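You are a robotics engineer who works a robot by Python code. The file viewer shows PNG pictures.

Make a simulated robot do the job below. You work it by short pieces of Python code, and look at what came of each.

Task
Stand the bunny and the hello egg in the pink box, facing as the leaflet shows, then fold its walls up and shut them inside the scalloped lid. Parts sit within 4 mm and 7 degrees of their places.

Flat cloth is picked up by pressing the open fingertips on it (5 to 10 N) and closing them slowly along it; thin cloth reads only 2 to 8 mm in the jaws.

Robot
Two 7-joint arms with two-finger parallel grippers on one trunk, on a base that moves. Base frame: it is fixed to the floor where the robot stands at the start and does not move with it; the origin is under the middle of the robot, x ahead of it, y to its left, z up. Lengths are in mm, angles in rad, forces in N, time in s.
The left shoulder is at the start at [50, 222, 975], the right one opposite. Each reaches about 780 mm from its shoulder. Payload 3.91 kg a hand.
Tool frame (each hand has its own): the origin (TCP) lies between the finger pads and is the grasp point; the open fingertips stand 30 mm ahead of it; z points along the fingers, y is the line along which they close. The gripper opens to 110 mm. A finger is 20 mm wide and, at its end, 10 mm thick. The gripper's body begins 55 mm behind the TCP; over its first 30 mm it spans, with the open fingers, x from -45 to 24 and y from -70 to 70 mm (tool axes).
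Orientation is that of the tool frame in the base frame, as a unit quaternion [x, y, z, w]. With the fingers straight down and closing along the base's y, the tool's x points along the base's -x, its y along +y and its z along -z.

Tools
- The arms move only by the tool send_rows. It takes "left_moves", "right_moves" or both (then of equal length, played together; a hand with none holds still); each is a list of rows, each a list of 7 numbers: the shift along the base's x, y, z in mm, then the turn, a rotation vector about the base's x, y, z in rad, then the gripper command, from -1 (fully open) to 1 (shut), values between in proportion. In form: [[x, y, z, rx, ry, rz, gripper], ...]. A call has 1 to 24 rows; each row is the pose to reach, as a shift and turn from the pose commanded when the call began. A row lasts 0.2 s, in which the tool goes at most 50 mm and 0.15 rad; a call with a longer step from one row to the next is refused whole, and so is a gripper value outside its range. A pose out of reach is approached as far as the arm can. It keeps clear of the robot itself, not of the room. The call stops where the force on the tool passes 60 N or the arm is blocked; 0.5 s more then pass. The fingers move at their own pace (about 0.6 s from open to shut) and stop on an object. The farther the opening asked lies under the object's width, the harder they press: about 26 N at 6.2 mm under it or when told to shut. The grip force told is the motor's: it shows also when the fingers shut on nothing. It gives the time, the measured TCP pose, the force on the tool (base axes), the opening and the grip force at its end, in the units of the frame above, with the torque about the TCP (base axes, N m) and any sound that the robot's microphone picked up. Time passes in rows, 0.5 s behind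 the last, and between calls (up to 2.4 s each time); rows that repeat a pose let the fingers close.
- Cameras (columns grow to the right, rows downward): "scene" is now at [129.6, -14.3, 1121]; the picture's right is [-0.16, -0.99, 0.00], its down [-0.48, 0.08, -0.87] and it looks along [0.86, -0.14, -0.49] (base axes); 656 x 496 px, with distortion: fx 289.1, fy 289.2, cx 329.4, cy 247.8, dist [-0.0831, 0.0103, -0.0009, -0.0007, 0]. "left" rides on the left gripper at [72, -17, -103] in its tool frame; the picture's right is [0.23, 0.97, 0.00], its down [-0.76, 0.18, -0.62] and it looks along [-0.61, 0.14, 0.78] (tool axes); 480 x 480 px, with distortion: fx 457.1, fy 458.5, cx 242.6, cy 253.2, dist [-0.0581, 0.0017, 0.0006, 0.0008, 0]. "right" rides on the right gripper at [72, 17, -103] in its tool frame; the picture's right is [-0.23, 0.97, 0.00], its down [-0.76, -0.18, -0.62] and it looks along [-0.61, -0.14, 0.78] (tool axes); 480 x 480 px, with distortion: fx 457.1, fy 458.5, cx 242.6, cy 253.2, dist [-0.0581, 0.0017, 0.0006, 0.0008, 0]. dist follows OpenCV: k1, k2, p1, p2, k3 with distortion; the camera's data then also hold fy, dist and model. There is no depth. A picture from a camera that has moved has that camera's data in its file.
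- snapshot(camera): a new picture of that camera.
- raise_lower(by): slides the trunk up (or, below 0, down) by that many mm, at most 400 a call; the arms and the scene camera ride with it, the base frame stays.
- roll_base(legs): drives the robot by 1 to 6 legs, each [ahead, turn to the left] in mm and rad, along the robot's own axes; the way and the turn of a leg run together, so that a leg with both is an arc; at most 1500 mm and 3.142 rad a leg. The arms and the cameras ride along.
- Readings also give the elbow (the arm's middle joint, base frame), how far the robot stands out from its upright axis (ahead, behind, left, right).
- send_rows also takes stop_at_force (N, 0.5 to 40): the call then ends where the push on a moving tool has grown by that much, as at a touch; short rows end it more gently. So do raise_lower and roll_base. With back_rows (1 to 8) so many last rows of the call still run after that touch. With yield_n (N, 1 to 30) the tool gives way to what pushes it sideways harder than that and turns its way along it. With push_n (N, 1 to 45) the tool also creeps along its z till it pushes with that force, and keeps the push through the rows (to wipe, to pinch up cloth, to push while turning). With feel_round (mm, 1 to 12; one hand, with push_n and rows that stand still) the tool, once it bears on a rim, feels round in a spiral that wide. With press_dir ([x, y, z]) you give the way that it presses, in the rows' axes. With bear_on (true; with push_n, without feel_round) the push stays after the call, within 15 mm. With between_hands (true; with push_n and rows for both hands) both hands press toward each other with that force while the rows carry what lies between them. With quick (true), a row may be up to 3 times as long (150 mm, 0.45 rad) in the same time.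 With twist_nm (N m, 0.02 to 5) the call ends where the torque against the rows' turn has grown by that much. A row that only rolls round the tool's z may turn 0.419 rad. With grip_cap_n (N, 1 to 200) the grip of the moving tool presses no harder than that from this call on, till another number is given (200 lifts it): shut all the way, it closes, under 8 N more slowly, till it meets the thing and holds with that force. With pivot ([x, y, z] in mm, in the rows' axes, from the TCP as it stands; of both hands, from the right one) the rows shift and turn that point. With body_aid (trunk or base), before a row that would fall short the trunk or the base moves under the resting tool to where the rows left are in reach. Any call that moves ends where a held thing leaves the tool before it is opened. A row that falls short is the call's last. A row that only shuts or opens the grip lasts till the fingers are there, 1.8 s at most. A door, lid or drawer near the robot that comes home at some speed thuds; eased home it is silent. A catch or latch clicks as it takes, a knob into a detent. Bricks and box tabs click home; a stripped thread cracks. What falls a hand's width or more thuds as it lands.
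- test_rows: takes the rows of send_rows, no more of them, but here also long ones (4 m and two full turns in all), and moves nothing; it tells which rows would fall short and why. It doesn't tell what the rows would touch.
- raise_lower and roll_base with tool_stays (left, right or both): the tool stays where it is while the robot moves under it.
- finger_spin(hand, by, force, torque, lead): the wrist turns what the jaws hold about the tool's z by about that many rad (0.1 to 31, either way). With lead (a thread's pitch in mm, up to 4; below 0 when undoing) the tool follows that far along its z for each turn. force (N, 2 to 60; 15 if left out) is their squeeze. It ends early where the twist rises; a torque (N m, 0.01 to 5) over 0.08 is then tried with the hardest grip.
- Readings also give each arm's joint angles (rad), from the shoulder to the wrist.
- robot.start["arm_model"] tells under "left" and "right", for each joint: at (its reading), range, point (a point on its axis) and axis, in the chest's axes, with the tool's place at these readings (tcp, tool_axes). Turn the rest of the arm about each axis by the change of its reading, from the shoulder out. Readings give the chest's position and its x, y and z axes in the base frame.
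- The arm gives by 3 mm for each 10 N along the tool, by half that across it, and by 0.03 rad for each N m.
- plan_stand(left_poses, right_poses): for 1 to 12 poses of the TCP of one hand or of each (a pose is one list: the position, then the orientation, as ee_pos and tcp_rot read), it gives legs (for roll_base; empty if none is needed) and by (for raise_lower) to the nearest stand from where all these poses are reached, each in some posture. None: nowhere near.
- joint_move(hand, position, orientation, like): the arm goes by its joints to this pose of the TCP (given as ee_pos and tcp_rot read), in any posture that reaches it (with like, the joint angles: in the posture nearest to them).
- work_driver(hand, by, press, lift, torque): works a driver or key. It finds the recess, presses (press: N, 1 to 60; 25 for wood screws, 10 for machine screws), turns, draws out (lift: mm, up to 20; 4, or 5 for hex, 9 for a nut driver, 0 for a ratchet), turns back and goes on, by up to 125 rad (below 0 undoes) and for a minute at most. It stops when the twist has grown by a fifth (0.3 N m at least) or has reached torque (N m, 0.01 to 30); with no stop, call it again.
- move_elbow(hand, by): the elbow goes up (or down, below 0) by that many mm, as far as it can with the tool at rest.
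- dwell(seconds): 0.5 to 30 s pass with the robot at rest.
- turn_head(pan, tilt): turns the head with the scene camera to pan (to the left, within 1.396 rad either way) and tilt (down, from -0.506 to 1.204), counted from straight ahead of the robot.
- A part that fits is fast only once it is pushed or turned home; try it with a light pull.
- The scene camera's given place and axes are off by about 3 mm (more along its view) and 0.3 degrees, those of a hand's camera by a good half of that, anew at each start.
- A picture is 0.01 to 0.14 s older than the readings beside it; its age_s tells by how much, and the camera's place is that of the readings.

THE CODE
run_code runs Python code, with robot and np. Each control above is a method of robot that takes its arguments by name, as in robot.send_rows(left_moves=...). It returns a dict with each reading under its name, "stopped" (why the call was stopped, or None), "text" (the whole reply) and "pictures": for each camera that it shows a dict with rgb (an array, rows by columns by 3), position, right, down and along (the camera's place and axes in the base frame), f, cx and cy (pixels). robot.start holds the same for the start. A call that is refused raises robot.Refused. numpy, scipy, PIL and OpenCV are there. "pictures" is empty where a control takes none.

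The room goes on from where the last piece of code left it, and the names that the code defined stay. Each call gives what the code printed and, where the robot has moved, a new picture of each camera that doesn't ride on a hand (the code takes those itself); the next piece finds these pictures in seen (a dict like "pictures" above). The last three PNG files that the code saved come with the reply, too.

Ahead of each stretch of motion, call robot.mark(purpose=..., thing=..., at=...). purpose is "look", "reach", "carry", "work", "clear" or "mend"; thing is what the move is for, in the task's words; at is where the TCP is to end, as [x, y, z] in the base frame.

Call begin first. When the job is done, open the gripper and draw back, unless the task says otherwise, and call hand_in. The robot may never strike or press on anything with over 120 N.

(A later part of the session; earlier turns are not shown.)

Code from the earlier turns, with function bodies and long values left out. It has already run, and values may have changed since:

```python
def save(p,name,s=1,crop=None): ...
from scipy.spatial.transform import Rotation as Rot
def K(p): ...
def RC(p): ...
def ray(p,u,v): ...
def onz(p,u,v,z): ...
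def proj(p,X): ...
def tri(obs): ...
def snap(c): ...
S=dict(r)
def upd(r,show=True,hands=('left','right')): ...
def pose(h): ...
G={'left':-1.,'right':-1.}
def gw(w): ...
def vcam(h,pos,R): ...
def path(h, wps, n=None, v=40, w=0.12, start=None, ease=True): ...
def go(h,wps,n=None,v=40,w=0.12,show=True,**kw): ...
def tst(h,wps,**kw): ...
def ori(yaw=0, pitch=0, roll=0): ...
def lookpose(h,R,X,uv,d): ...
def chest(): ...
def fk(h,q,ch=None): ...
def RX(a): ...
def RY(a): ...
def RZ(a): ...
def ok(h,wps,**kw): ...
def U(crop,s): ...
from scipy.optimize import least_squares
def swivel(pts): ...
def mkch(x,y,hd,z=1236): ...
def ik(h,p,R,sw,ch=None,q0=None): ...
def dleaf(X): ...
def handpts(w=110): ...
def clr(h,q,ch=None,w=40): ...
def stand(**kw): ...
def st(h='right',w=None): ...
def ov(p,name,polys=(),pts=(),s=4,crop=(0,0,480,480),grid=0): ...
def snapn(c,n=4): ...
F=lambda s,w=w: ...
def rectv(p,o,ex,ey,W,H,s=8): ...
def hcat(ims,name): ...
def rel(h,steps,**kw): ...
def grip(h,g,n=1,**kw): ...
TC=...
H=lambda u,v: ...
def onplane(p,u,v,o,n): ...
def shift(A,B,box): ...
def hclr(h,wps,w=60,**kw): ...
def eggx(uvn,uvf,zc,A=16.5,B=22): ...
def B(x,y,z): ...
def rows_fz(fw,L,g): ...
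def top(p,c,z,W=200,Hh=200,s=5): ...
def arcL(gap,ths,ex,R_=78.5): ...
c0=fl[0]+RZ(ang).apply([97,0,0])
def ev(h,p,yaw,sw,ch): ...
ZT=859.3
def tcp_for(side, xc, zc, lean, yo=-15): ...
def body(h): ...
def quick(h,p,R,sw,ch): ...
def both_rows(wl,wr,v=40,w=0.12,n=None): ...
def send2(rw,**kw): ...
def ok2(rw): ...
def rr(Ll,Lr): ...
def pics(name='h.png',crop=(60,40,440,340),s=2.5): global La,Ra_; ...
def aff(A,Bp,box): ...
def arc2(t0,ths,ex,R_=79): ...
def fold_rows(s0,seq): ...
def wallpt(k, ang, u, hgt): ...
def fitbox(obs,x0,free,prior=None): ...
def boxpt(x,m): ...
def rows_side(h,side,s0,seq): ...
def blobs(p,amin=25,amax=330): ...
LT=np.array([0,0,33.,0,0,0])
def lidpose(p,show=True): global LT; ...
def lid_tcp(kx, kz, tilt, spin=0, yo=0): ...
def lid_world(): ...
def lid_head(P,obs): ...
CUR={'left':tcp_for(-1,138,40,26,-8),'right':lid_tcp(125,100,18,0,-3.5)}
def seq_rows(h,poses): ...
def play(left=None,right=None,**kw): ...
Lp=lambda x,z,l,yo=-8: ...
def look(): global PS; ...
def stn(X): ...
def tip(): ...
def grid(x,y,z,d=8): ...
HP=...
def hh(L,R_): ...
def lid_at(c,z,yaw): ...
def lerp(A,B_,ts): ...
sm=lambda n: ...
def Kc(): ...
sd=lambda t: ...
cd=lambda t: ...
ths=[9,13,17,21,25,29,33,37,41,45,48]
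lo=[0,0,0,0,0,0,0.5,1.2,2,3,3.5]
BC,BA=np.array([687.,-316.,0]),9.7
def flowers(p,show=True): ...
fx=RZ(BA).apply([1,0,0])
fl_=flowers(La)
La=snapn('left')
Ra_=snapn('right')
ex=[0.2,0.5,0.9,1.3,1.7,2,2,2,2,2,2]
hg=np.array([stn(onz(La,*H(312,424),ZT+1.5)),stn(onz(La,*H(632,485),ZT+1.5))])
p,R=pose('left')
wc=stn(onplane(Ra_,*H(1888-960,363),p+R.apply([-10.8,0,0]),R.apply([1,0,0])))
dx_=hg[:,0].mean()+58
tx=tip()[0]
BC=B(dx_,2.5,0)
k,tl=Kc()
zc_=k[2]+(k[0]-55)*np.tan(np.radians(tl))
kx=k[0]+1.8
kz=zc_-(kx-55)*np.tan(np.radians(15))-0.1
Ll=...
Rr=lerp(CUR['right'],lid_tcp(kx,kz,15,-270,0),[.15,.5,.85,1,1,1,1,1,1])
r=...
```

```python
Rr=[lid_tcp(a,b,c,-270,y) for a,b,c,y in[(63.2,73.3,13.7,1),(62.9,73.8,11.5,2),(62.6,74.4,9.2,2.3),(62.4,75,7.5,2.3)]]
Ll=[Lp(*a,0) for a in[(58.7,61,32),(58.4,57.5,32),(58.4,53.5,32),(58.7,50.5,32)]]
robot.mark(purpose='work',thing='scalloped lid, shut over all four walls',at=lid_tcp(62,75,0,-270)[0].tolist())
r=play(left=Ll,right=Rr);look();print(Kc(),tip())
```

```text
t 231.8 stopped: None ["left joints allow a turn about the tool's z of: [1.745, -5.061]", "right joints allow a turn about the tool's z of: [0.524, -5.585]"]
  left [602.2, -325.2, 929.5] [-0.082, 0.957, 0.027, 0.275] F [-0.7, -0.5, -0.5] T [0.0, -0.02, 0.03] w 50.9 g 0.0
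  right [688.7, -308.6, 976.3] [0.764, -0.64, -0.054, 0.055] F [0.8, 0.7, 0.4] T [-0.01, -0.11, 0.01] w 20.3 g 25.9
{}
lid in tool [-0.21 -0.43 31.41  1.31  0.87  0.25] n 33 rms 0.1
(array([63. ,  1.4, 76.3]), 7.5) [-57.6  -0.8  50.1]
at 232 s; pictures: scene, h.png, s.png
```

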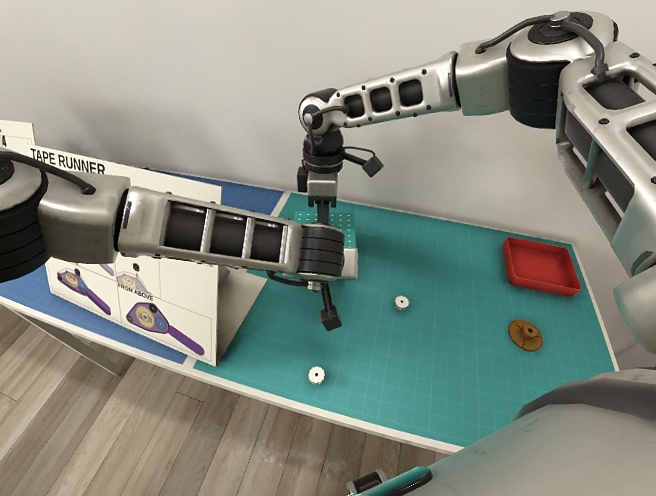

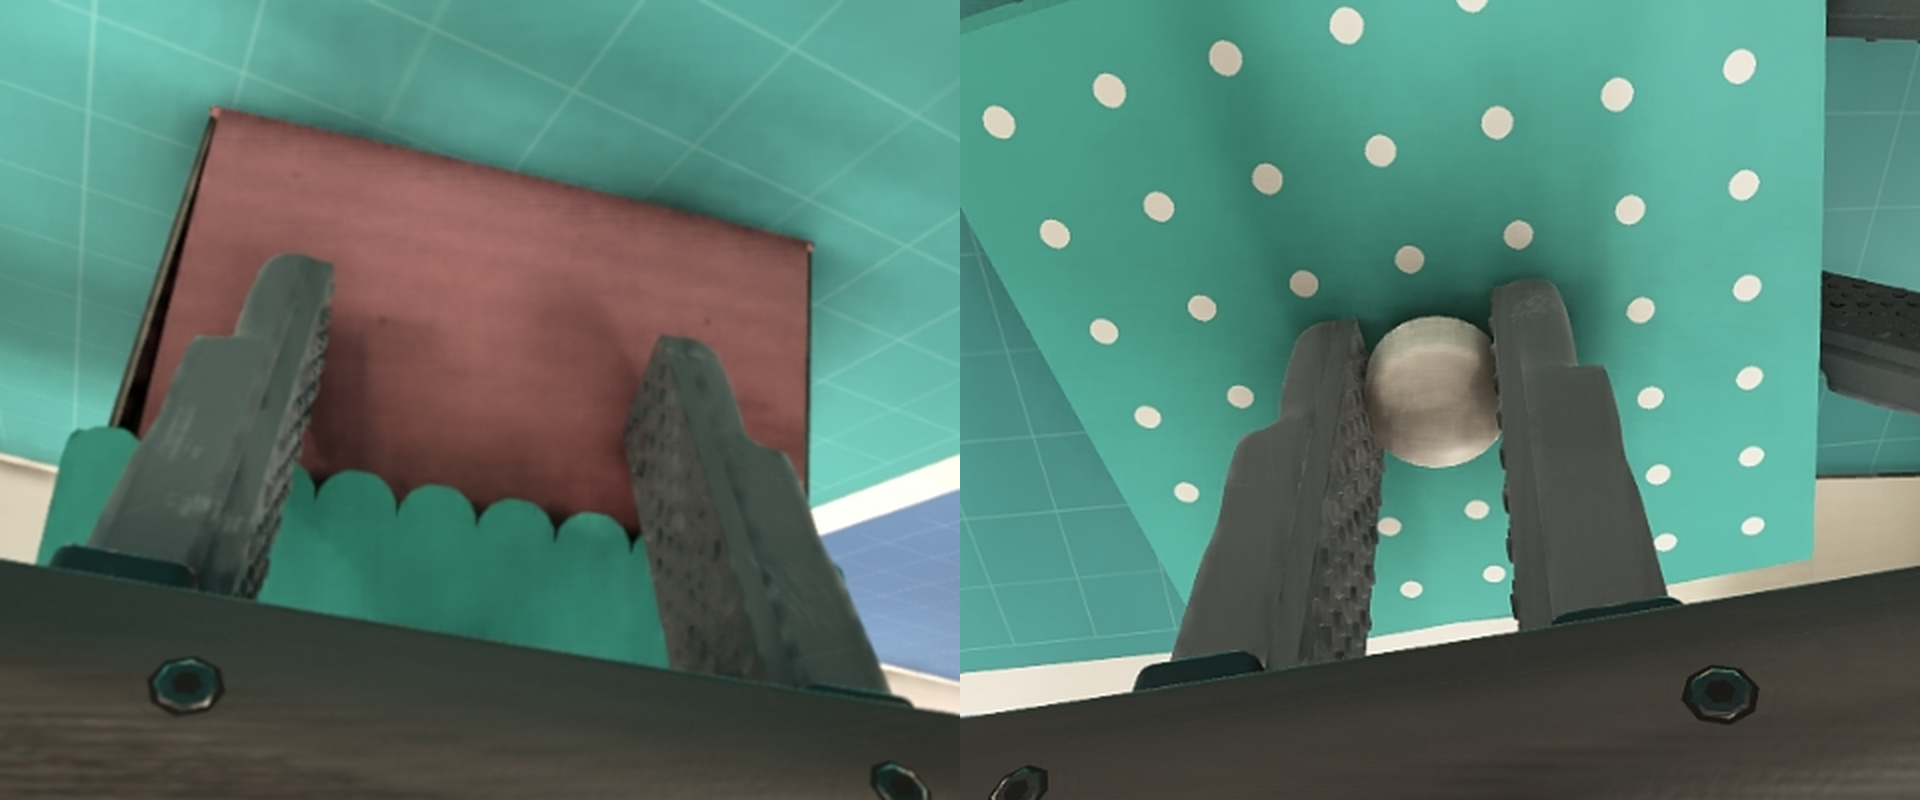

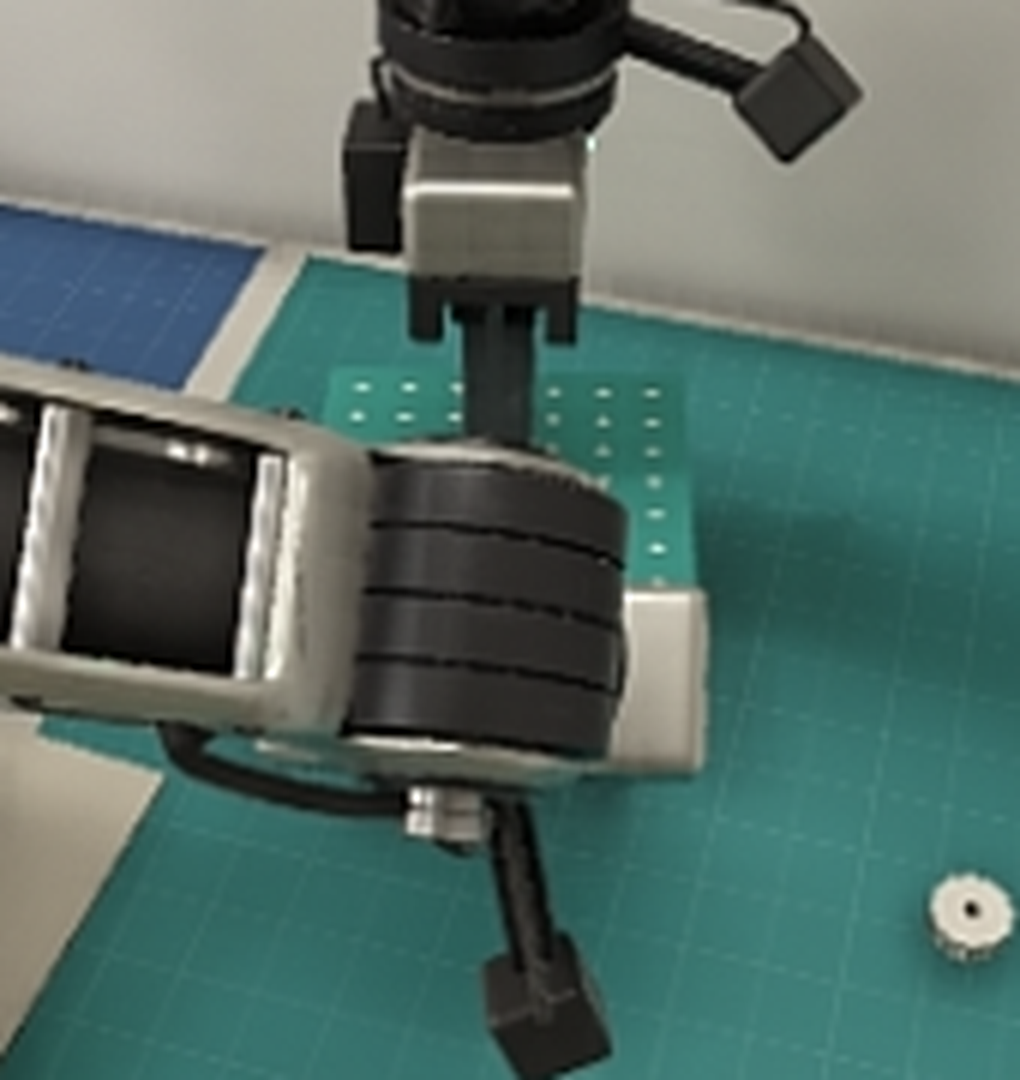

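```python
BC1,BA1=BC.copy(),BA;print(BC1,'start',c0)
CF=np.array([666.,-309.,0])
for ya,a in[(20,(135,52,30,0)),(25,(135,52,30,0)),(30,(135,52,28,0)),(25,(150,55,25,0))]:
    BC,BA=CF,ya;p,R=Lp(*a)
    for sw in(55,70):
        q,e=ik('left',p,R,sw,q0=S['left_joint angles']);print(ya,a,sw,p.round(),q.round(2),round(e,1),clr('left',q,w=110))
    print(robot.test_rows(left_moves=seq_rows('left',[(p,R)]))['text'][:200])
    print(min(hh((p,R),lid_at(CF,79,y)) for y in range(-260,0,10)))
print([round(dleaf(p+R.apply(HP))) for p,R in[lid_at(CF,79,y) for y in range(-125,0,10)]])
BC,BA=BC1.copy(),BA1;st('left')
```

```text
[ 682.85  -310.419    0.   ] start [ 651.987 -308.034  860.   ]
20 (135, 52, 30, 0) 55 [ 517. -363.  932.] [ 1.78 -0.33 -2.18  1.8  -2.07  1.1  -0.98] 0.0 {'upper': 172, 'fore': 132, 'wrist': 147, 'hand': 92, 'sw': 55}
20 (135, 52, 30, 0) 70 [ 517. -363.  932.] [ 1.6  -0.23 -2.06  1.8  -2.19  1.28 -1.1 ] 0.0 {'upper': 149, 'fore': 117, 'wrist': 147, 'hand': 92, 'sw': 70}
every row is in reach
60
25 (135, 52, 30, 0) 55 [ 522. -376.  932.] [ 1.77 -0.4  -2.16  1.72 -2.    1.14 -0.94] 0.0 {'upper': 166, 'fore': 137, 'wrist': 163, 'hand': 106, 'sw': 55}
25 (135, 52, 30, 0) 70 [ 522. -376.  932.] [ 1.59 -0.3  -2.05  1.72 -2.14  1.32 -1.04] 0.0 {'upper': 142, 'fore': 119, 'wrist': 163, 'hand': 106, 'sw': 70}
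every row is in reach
61
30 (135, 52, 28, 0) 55 [ 529. -388.  933.] [ 1.69 -0.4  -2.1   1.63 -1.96  1.23 -0.98] 0.0 {'upper': 150, 'fore': 130, 'wrist': 175, 'hand': 119, 'sw': 62}
30 (135, 52, 28, 0) 70 [ 529. -388.  933.] [ 1.59 -0.35 -2.03  1.63 -2.05  1.33 -1.03] 0.0 {'upper': 137, 'fore': 119, 'wrist': 175, 'hand': 119, 'sw': 70}
every row is in reach
59
25 (150, 55, 25, 0) 55 [ 510. -382.  937.] [ 1.8  -0.38 -2.13  1.74 -1.9   1.1  -0.99] 0.0 {'upper': 173, 'fore': 140, 'wrist': 165, 'hand': 109, 'sw': 55}
25 (150, 55, 25, 0) 70 [ 510. -382.  937.] [ 1.62 -0.28 -2.02  1.74 -2.03  1.29 -1.08] 0.0 {'upper': 147, 'fore': 122, 'wrist': 165, 'hand': 109, 'sw': 70}
every row is in reach
64
[78, 75, 76, 74, 59, 48, 44, 49, 52, 50, 46, 49, 60]
  q [1.559, -0.131, -2.047, 1.56, -2.217, 1.044, -1.511] elbow [380.0, -120.3, 1221.5] {'upper': 154, 'fore': 63, 'wrist': 89, 'hand': 66, 'sw': 70} chest z 1234.7
at 232 s; pictures: scene
```

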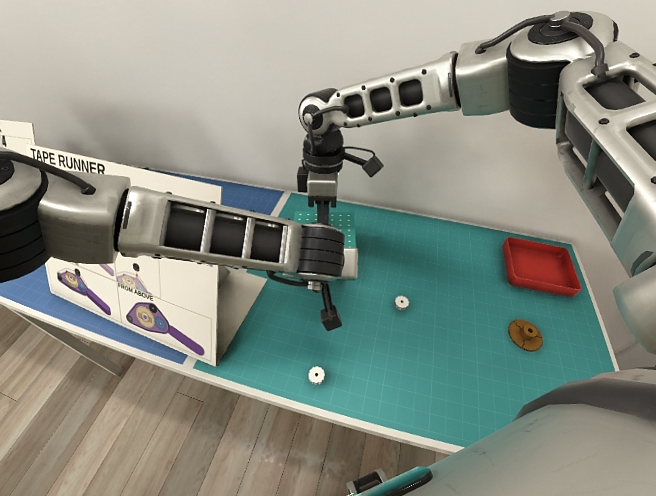

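```python
BC,BA=CF,25;LV=Lp(135,52,30,0);BC,BA=BC1.copy(),BA1
Rr=[lid_tcp(*a,-270,2.3) for a in[(62.4,75.6,6.2),(62.3,76.6,4),(62.2,77.6,1.8),(62,78.2,0.4)]+[(62,78.3,0)]*4]
A1=Lp(74,48,31.5,0);Ll=[Lp(63,49,32,0),A1]+lerp(A1,LV,[.18,.4,.62,.82,.95,1])
rw={'left_moves':seq_rows('left',Ll),'right_moves':seq_rows('right',Rr)}
for row,t in zip(rw['left_moves'],[0,0,.2,.45,.7,.9,1,1]): row[6]=float(G['left']+(-1-G['left'])*t)
print([hh(a,b) for a,b in zip(Ll,Rr)])
if ok2(rw):
    r=send2(rw);CUR['left'],CUR['right']=Ll[-1],Rr[-1];look();print(Kc())
```

```text
[35, 39, 43, 51, 63, 76, 85, 88]
t 233.7 stopped: None ["left joints allow a turn about the tool's z of: [2.094, -4.712]", "right joints allow a turn about the tool's z of: [0.349, -5.76]"]
  left [524.2, -375.2, 933.2] [-0.21, 0.942, 0.057, 0.254] F [-0.4, -0.7, -0.8] T [-0.01, -0.04, 0.0] w 110.0 g 0.1
  right [682.9, -308.5, 971.0] [0.767, -0.642, -0.016, 0.004] F [0.0, -0.4, -0.6] T [0.02, -0.02, 0.03] w 20.3 g 25.7
lid in tool [-0.2  -0.43 31.42  1.29  0.9   0.25] n 33 rms 0.1
(array([62. ,  2.7, 78.5]), 0.2)
at 234 s; pictures: scene, h.png, s.png
```

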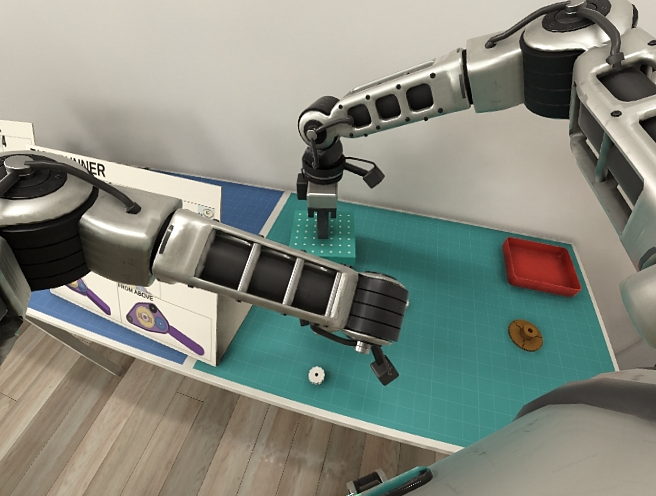

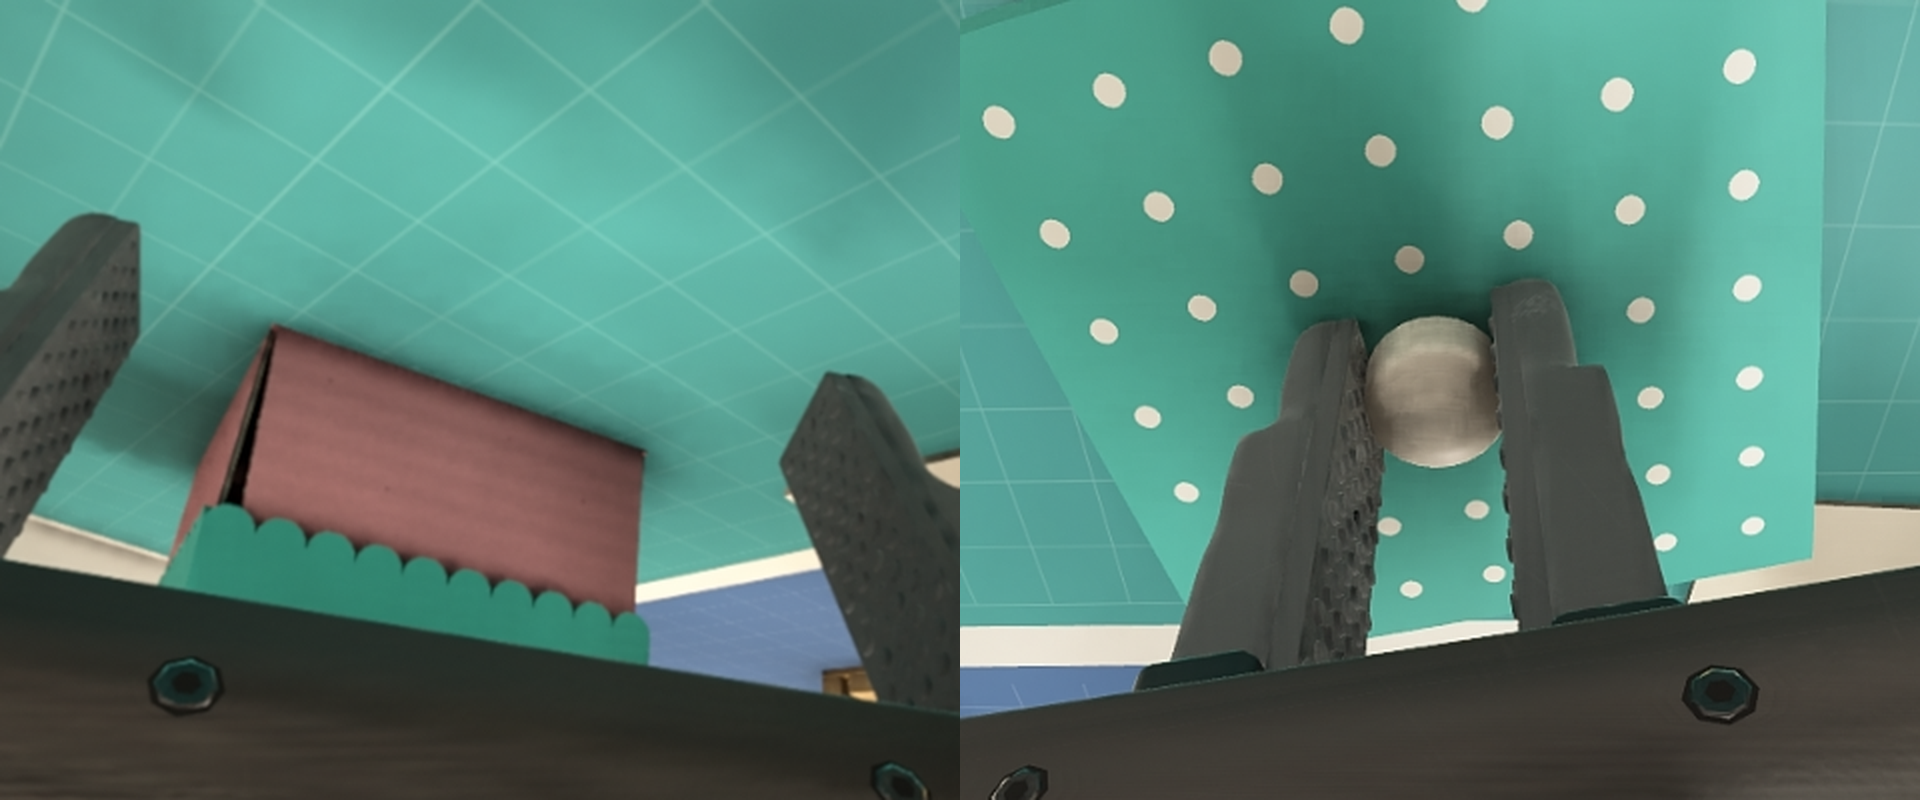

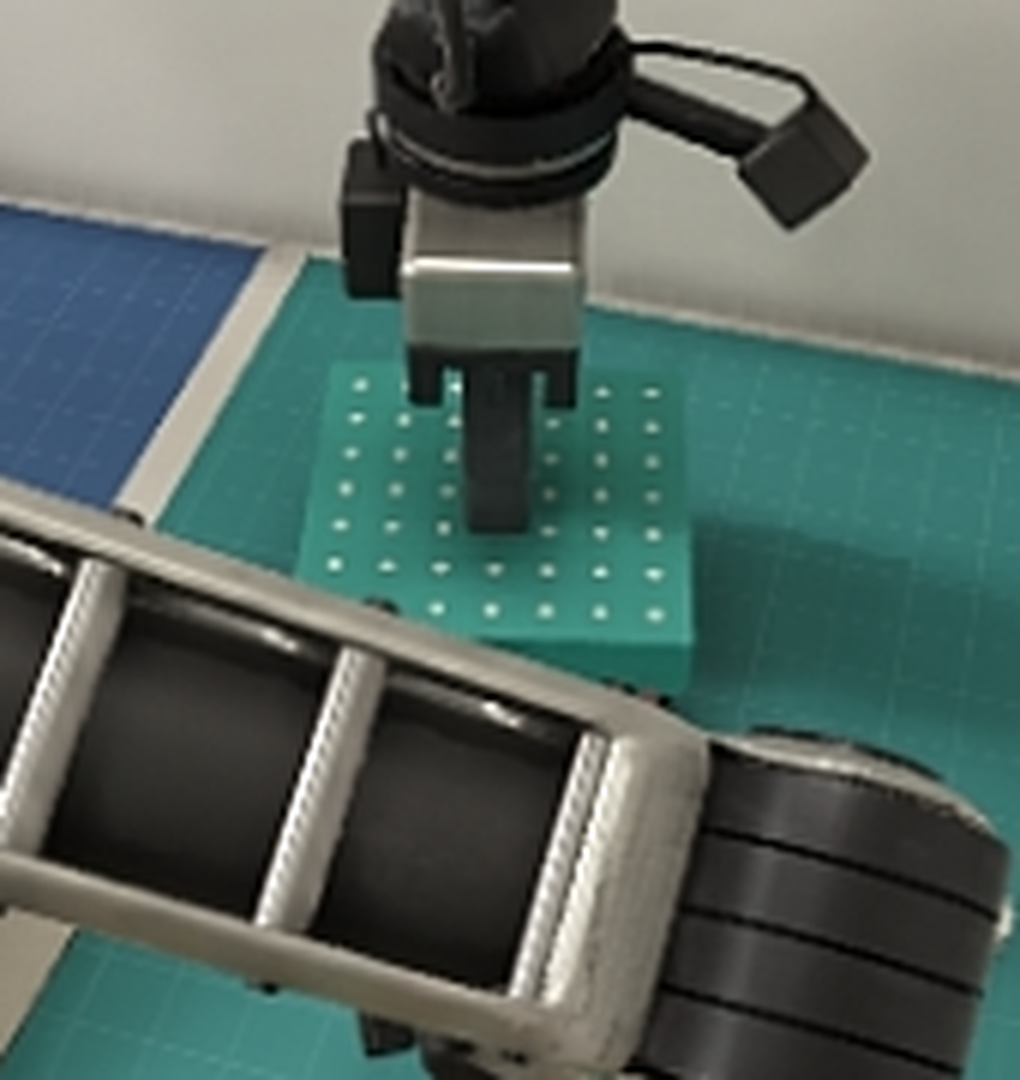

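```python
LaC=La;c0_=B(0,2.3,0);y0_=BA-270
def prof(n): wt=np.r_[.3,.6,.9,np.ones(n-6),.9,.6,.3];return np.cumsum(wt)/wt.sum()
P_=lambda t:lid_at(c0_+(CF-c0_)*t**2,78.3,y0_+(-5.3-y0_)*t)
robot.mark(purpose='carry',thing='pink box, turned back as it stood',at=P_(1)[0].tolist())
try: r=play(right=[P_(t) for t in prof(24)])
except robot.Refused as e:
    print('refused',e)
    r=play(right=[P_(t/2) for t in prof(18)])
    if r and not r['stopped']: LaD=snapn('left');r=play(right=[P_(.5+t/2) for t in prof(18)])
BC,BA=CF.copy(),-5.3;look();print(Kc());save(La,'a.png',5,(50,110,370,350))
```

```text
right hand would fall short: row 17, 18, 19, 20, 21, 22, 23, 24 (row 17: joint 6, 7 at its end (1 is at the shoulder); short by 1.0 mm and 2.566 rad; another posture of the arm reaches the last pose; with body_aid the robot looks for a place from which the rows are in reach)
lid in tool [-0.2  -0.44 31.42  1.28  0.9   0.25] n 33 rms 0.1
(array([78.2,  2.7, 78.5]), 0.3)
at 234 s; pictures: scene, h.png, s.png, a.png
```

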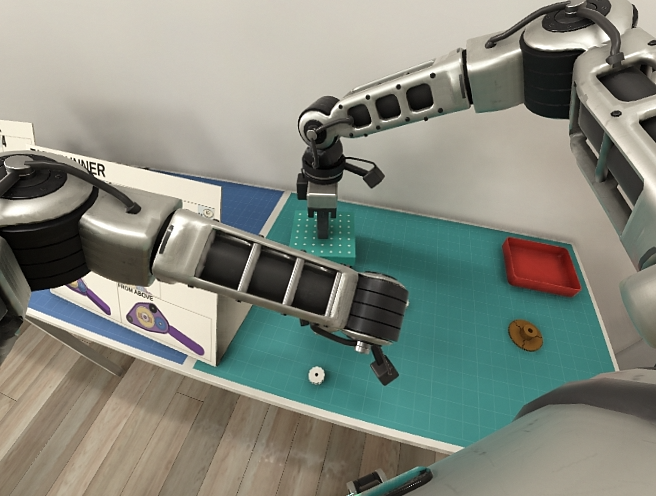

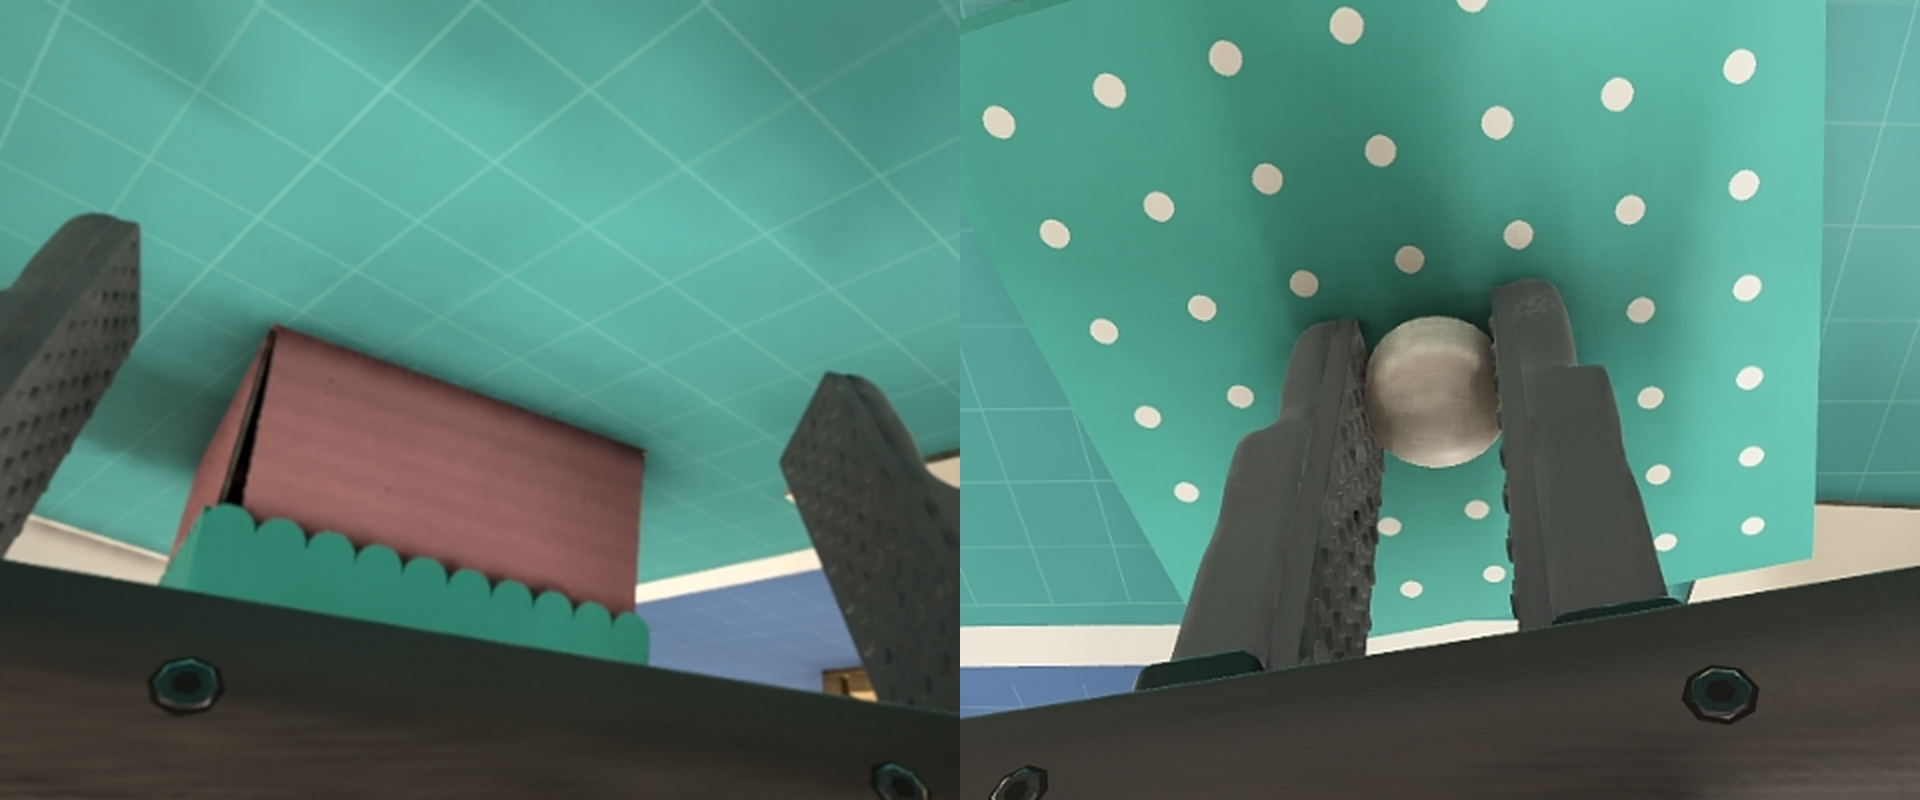

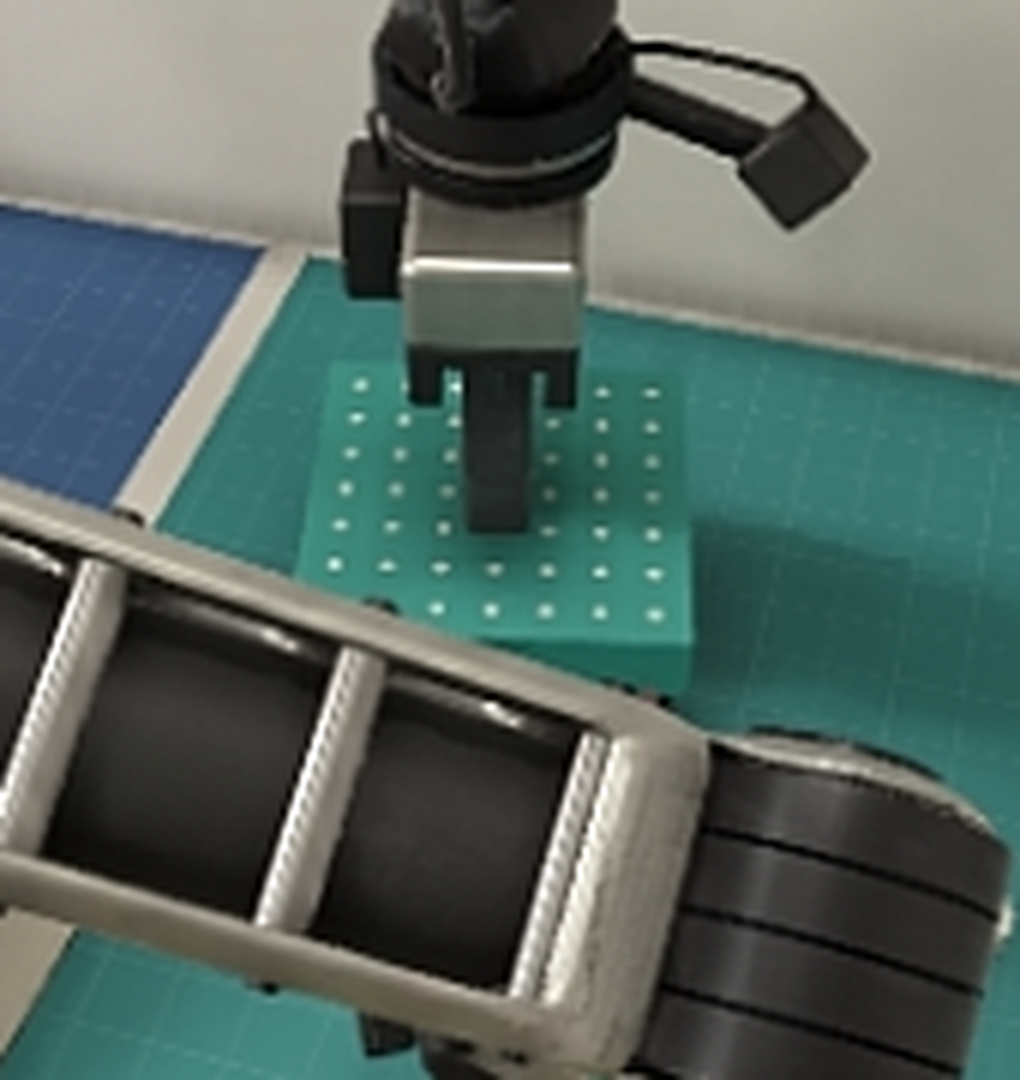

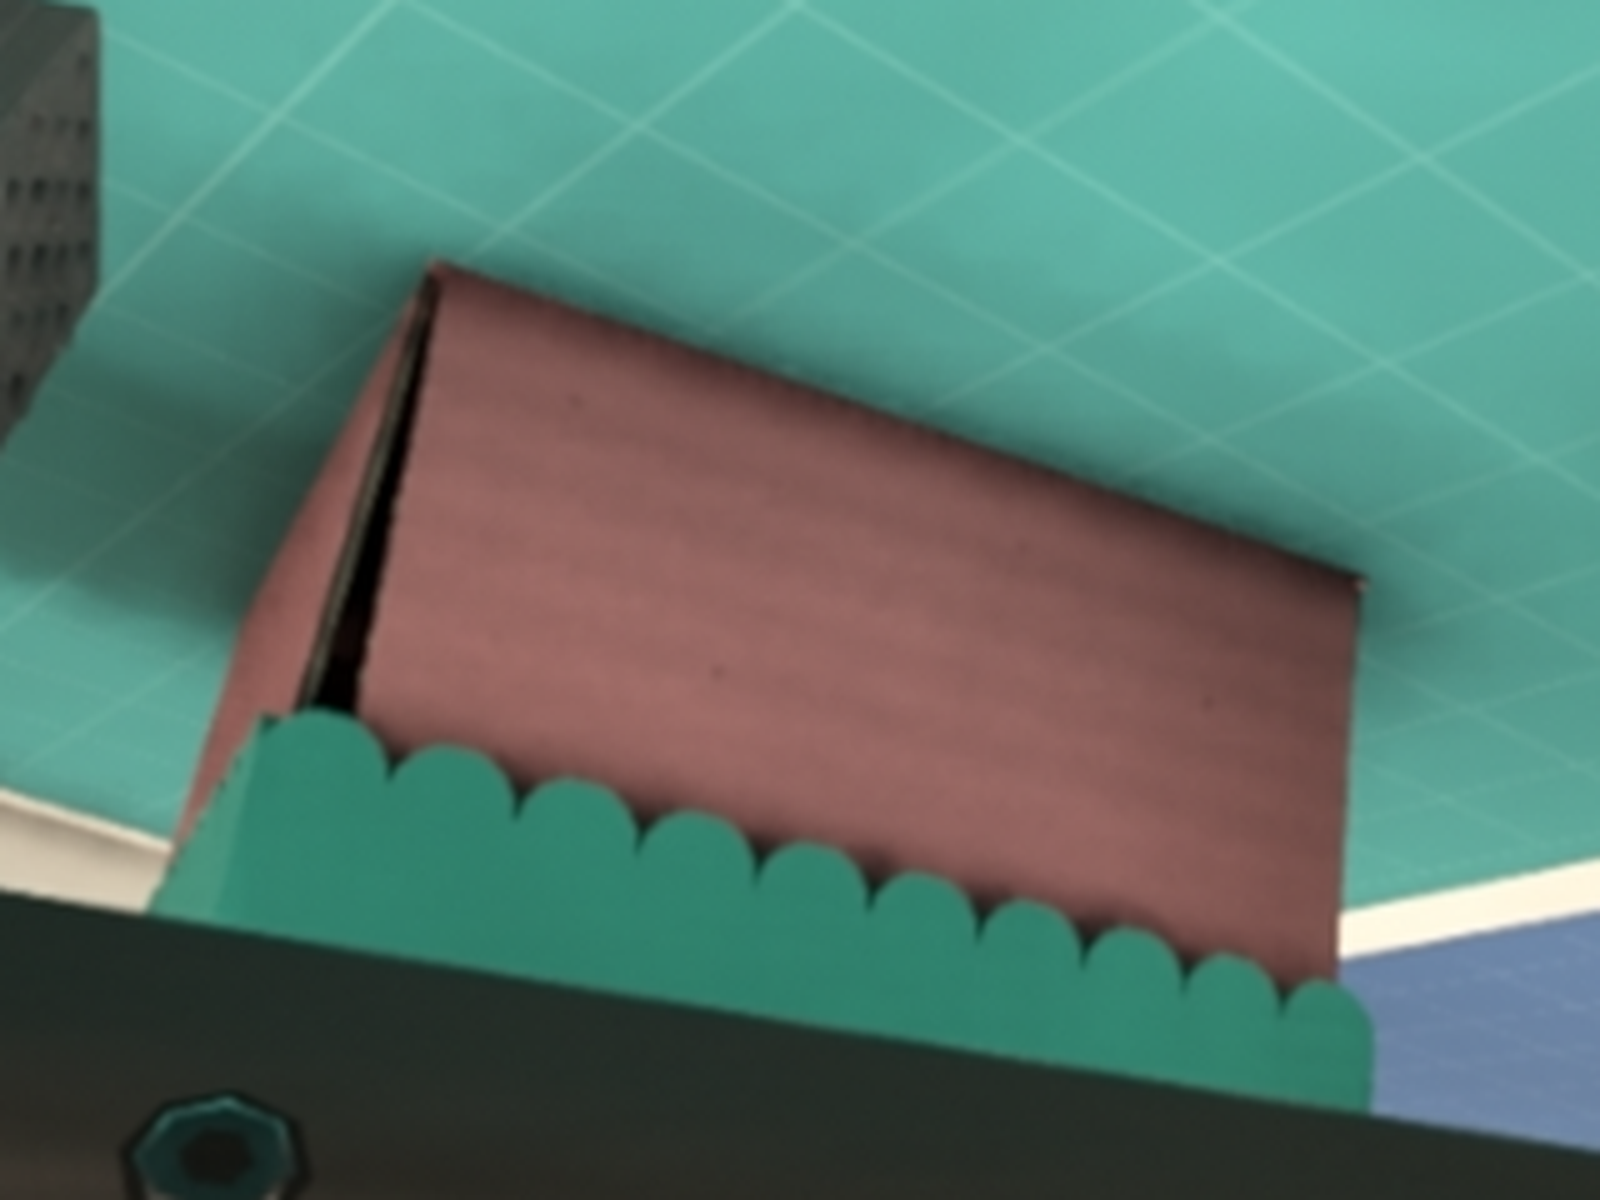

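```python
r=play(right=[P_(t/2) for t in prof(18)])
if r and not r['stopped']: LaD=snapn('left');r=play(right=[P_(.5+t/2) for t in prof(18)])
La=snapn('left');Ra_=snapn('right');lidpose(Ra_);print(Kc());save(LaD,'b.png',4,(50,110,400,350));save(La,'a.png',4,(50,110,400,350))
```

```text
t 237.8 stopped: None ["right joints allow a turn about the tool's z of: [2.443, -3.491]"]
  left [524.4, -374.8, 933.1] [-0.208, 0.943, 0.056, 0.255] F [-0.3, 0.4, 0.4] T [-0.01, 0.03, -0.01] w 110.0 g 0.1
  right [678.6, -310.4, 970.9] [0.915, 0.403, -0.005, 0.014] F [0.3, 0.3, -0.6] T [-0.01, 0.01, 0.0] w 20.3 g 25.5
{}
t 241.8 stopped: None ["right joints allow a turn about the tool's z of: [4.538, -1.396]"]
  left [524.4, -374.7, 933.1] [-0.208, 0.943, 0.056, 0.255] F [-0.2, 0.0, -0.2] T [0.0, 0.01, 0.02] w 110.0 g 0.1
  right [666.2, -309.7, 971.8] [0.043, 0.999, 0.011, 0.01] F [-0.4, -0.2, -0.2] T [0.01, 0.02, 0.0] w 20.3 g 25.9
{}
lid in tool [-0.21 -0.44 31.43  1.23  0.84  0.25] n 33 rms 0.09
(array([63.1, -0.4, 79.8]), -0.2)
at 242 s; pictures: scene, b.png, a.png
```

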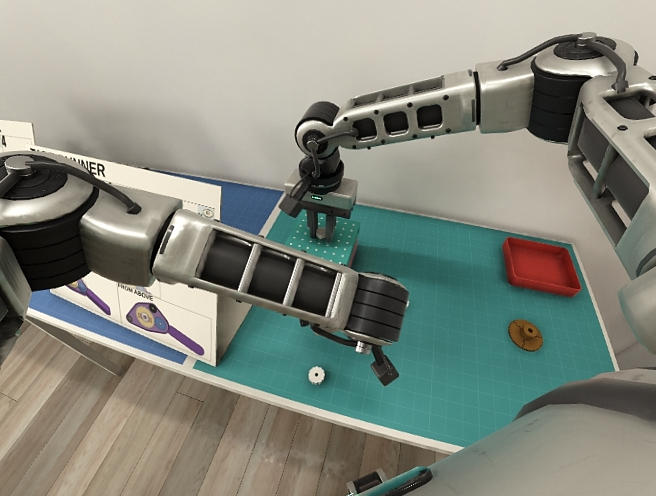

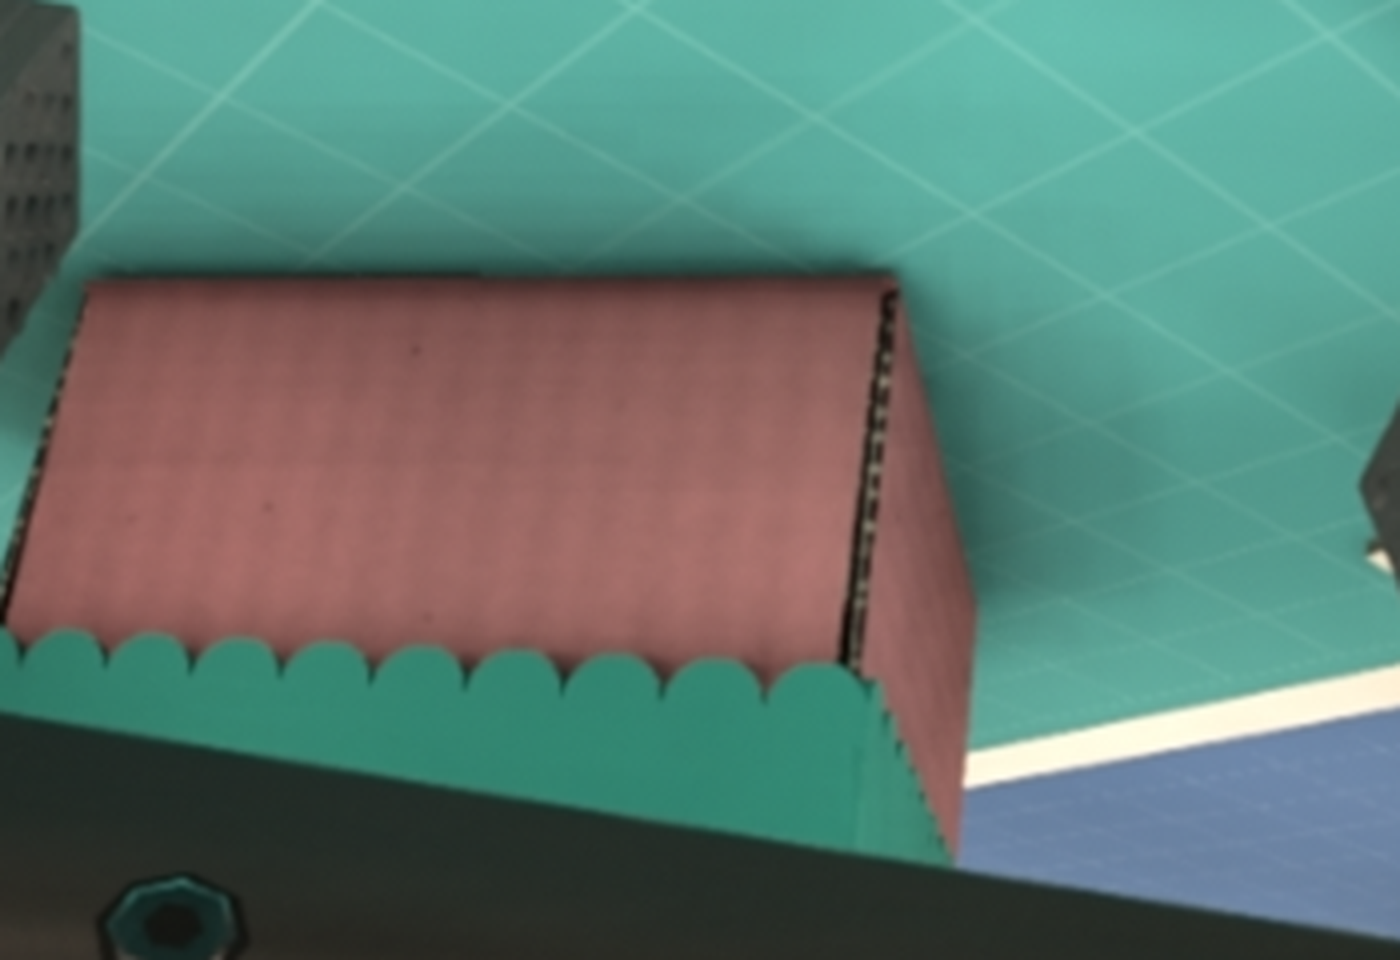

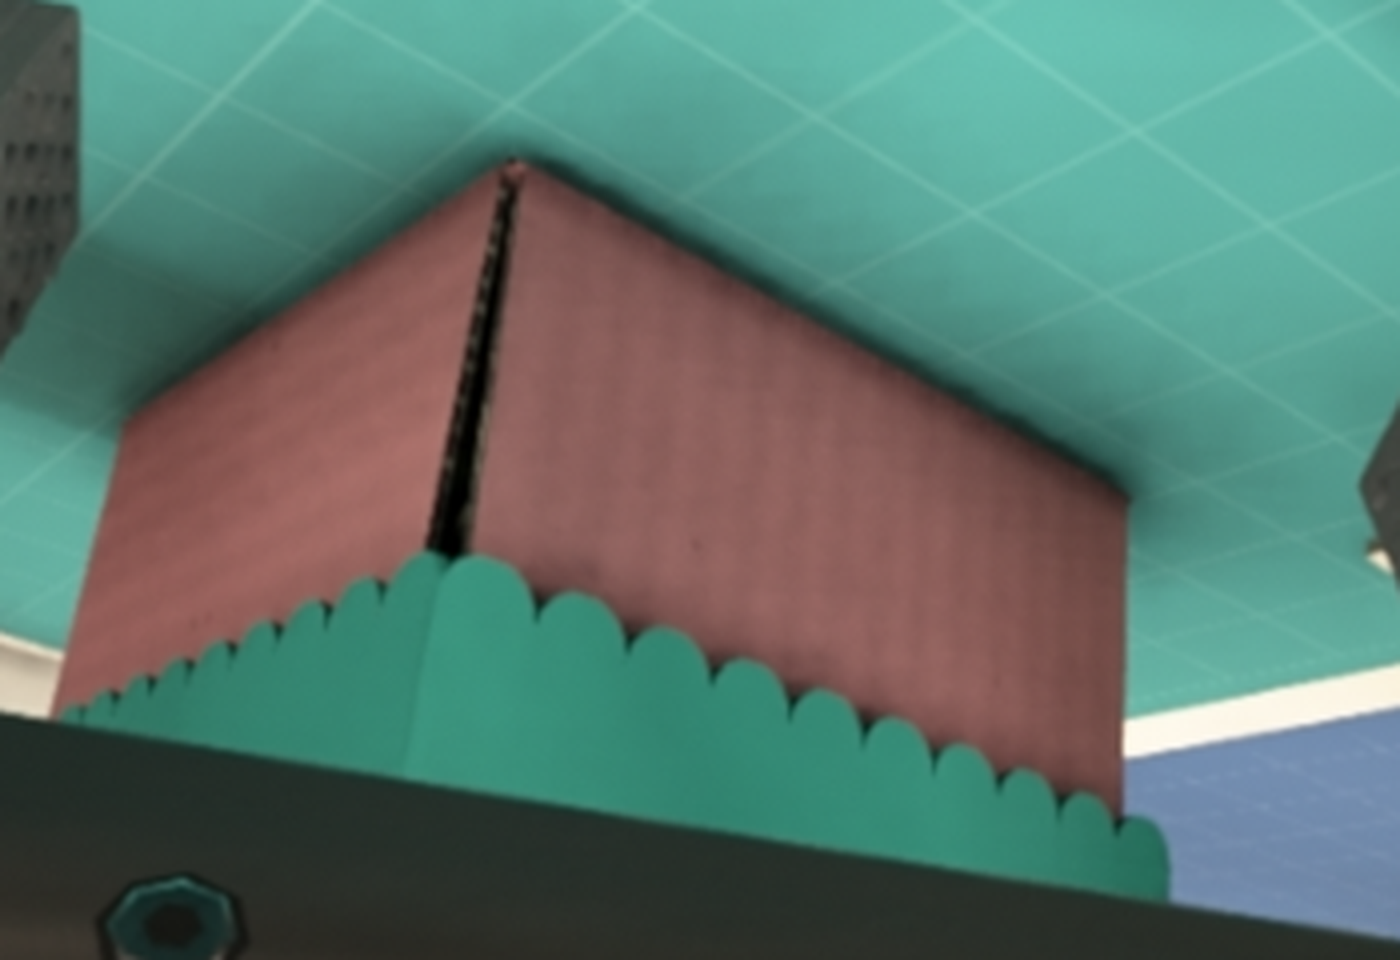

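```python
cr=lambda L,s:np.array(L,float)/s+[50,110]-0.5
def data(p,s,fl,fr,sdn=()): return dict(p=p,fl=[(k,cr(v,s)) for k,v in fl],fr=cr(fr,s),sd=cr(sdn,s) if len(sdn) else np.zeros((0,2)))
DC=data(LaC,5,[((-1,-1),(435,261)),((-1,1),(1368,577)),((1,-1),(252,610))],[(389,783),(517,822),(637,856),(756,884),(869,914),(978,944),(1083,972),(1185,998),(1281,1020)])
DD=data(LaD,4,[((-1,1),(899,276)),((-1,-1),(88,283)),((1,1),(977,597))],[(766,707),(661,702),(563,699),(466,693),(371,687),(280,682),(191,677),(105,671),(20,666)][::-1])
DE=data(La,4,[((-1,-1),(514,160)),((-1,1),(1129,494)),((1,-1),(124,424))],[(535,621),(626,656),(710,689),(789,723),(862,750),(932,777),(997,793),(1058,820),(1117,839)],[(383,604),(327,630),(277,649),(231,667),(189,684),(149,698),(113,712)])
def resid(D,g,v):
    f,h,pit,z0=g;x,y,ya,ox,oy,zl,dy=v;o=np.array([x,y,z0]);out=[]
    for k,uv in D['fl']: out.append((proj(D['p'],o+RZ(ya).apply([k[0]*f,k[1]*f,0]))[0]-uv)*(2 if k[0]<0 else 1))
    L=lambda P:o+RZ(ya).apply([ox,oy,0])+RZ(ya+dy).apply(P)
    out.append((proj(D['p'],L([[-h,(i-4)*pit,zl] for i in range(len(D['fr']))]))-D['fr']).ravel())
    if len(D['sd']): out.append((proj(D['p'],L([[(i-4)*pit,-h,zl] for i in range(len(D['sd']))]))-D['sd']).ravel())
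    return np.concatenate(out+[[dy*1.0]])
Ds=[DC,DD,DE]
def F(w): return np.concatenate([resid(D,[58.5,w[0],w[1],w[2]],w[3+7*i:10+7*i]) for i,D in enumerate(Ds)]+[[(w[0]-5*w[1])*1.0]])
s=least_squares(F,[64,12.8,860,683,-308,9.7,0,0,62,0,678,-309,47,0,0,62,0,666,-309,-5,0,0,62,0],loss='soft_l1');W=s.x
print(W[:3].round(2),np.sqrt(np.mean(s.fun**2)));print(W[3:].reshape(3,7).round(2))
```

```text
[  0.29   0.06 861.25] 0.7669872293447939
[[ 677.32 -307.71   10.42 -268.11  -83.77  124.04   -0.91]
 [ 673.22 -312.67   47.35 -257.74   94.64  123.94   -0.27]
 [ 667.48 -311.49   -4.58 -228.18 -145.4   124.84   -0.66]]
at 242 s; pictures: none, as the robot has not moved
```

```python
def F(w):
    V=w[3:].reshape(3,7);ob=np.array([RZ(a).apply([v[3],v[4],0])[:2] for a,v in zip((270,180,0),V)])
    return np.concatenate([resid(D,[58.5,w[0],w[1],w[2]],V[i]) for i,D in enumerate(Ds)]+[[(w[0]-5*w[1])*1.0],2*(ob-ob.mean(0)).ravel()])
s=least_squares(F,[64,12.8,860,683,-308,9.7,0,0,62,0,678,-309,47,0,0,62,0,666,-309,-5,0,0,62,0],loss='soft_l1');W=s.x
print(W[:3].round(2),np.sqrt(np.mean(s.fun**2)));print(W[3:].reshape(3,7).round(2));print(s.fun.round(1))
# lid's outer size from the right camera
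Rl=Rot.from_rotvec(LT[3:],degrees=True)
print([Rl.inv().apply(onplane(TC,*H(u-960,v),LT[:3],Rl.apply([0,0,1]))-LT[:3]).round(1) for u,v in[(1813,557),(1825,50),(1100,462),(1000,22)]])
```

```text
[ 62.39  12.49 861.35] 0.7553675560613484
[[ 677.31 -307.84   10.32   -0.74   -3.28   58.25   -0.88]
 [ 673.13 -312.88   47.31    3.03   -1.21   59.15    0.32]
 [ 667.29 -311.69   -4.65   -3.16    0.74   58.57   -0.5 ]]
[-0.4 -0.2  0.5  1.3 -1.6  3.1 -0.6  1.2 -0.5  0.1  0.2 -0.3  0.1  0.2
  0.3  0.1  0.3 -0.2  0.3 -0.4  0.  -0.5  0.2  0.1 -0.9 -1.1 -0.1  1.
 -1.6 -0.3  3.6  0.2  0.7 -0.1  0.6 -0.   0.2  0.   0.1  0.2 -0.   0.
 -0.3  0.  -0.6  0.5 -0.1 -0.1 -0.1  0.3 -0.1 -1.1 -0.5  1.   2.5 -0.3
  0.2  0.1  0.1  0.   0.1 -0.2  0.  -1.1  0.2 -0.9 -0.  -1.  -0.   1.2
 -0.   0.2 -0.4  0.9 -0.6  1.  -0.2 -0.2 -0.1 -0.   0.1 -0.1  0.1 -0.2
  0.4  0.2  0.4  0.2 -0.5 -0.1 -0.2 -0.3  0.3  0.6 -0.  -0.3]
[array([-62.7,  63.4,  -0. ]), array([34. , 63.2,  0. ]), array([ -6.9, -63.9,   0. ]), array([ 63.3, -44.8,   0. ])]
at 242 s; pictures: none, as the robot has not moved
```

```python
LaE=La;GE=[58.5,*W[:3]];VE=W[-7:].copy();p0=pose('right')[0]
robot.mark(purpose='work',thing='scalloped lid, pressed home and centred',at=lid_at(B(3,-0.8,0),75,-5.3)[0].tolist())
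r=send2({'right_moves':[[0,0,-z,0,0,0,1] for z in(1,2,2.8,3.5,4.1,4.7,5.3,5.9,6.5)]},stop_at_force=6);print(Kc(),pose('right')[0]-p0)
La=snapn('left');Ra_=snapn('right');lidpose(Ra_);save(La,'a.png',4,(50,110,400,350))
print('floor',shift(LaE,La,(160,138,200,165)),shift(LaE,La,(318,218,345,245)),'lid',shift(LaE,La,(175,252,300,320)))
```

```text
t 244.1 stopped: stopped in row 9 (right hand): the force on the tool changed by as much as was asked; the commanded pose now lies on the row's line, as far along as the tool got ["right joints allow a turn about the tool's z of: [4.538, -1.396]", "stopped in row 9 (right hand): the force on the tool changed by as much as was asked; the commanded pose now lies on the row's line, as far along as the tool got"]
  left [524.1, -374.9, 933.3] [-0.208, 0.943, 0.056, 0.255] F [-0.1, -0.4, 0.1] T [0.0, -0.03, -0.02] w 110.0 g 0.0
  right [665.2, -310.0, 969.0] [0.044, 0.999, 0.011, 0.01] F [-0.1, 0.3, 0.9] T [0.03, 0.02, 0.0] w 20.3 g 26.2
(array([62.1, -0.8, 77. ]), -0.2) [-1.  -0.3 -2.8]
lid in tool [-0.14 -0.42 31.42  1.17  1.25  0.22] n 33 rms 0.1
floor [0.74 0.17] [-0.12 -0.18] lid [ 1.82 -0.41]
at 244 s; pictures: scene, a.png
```

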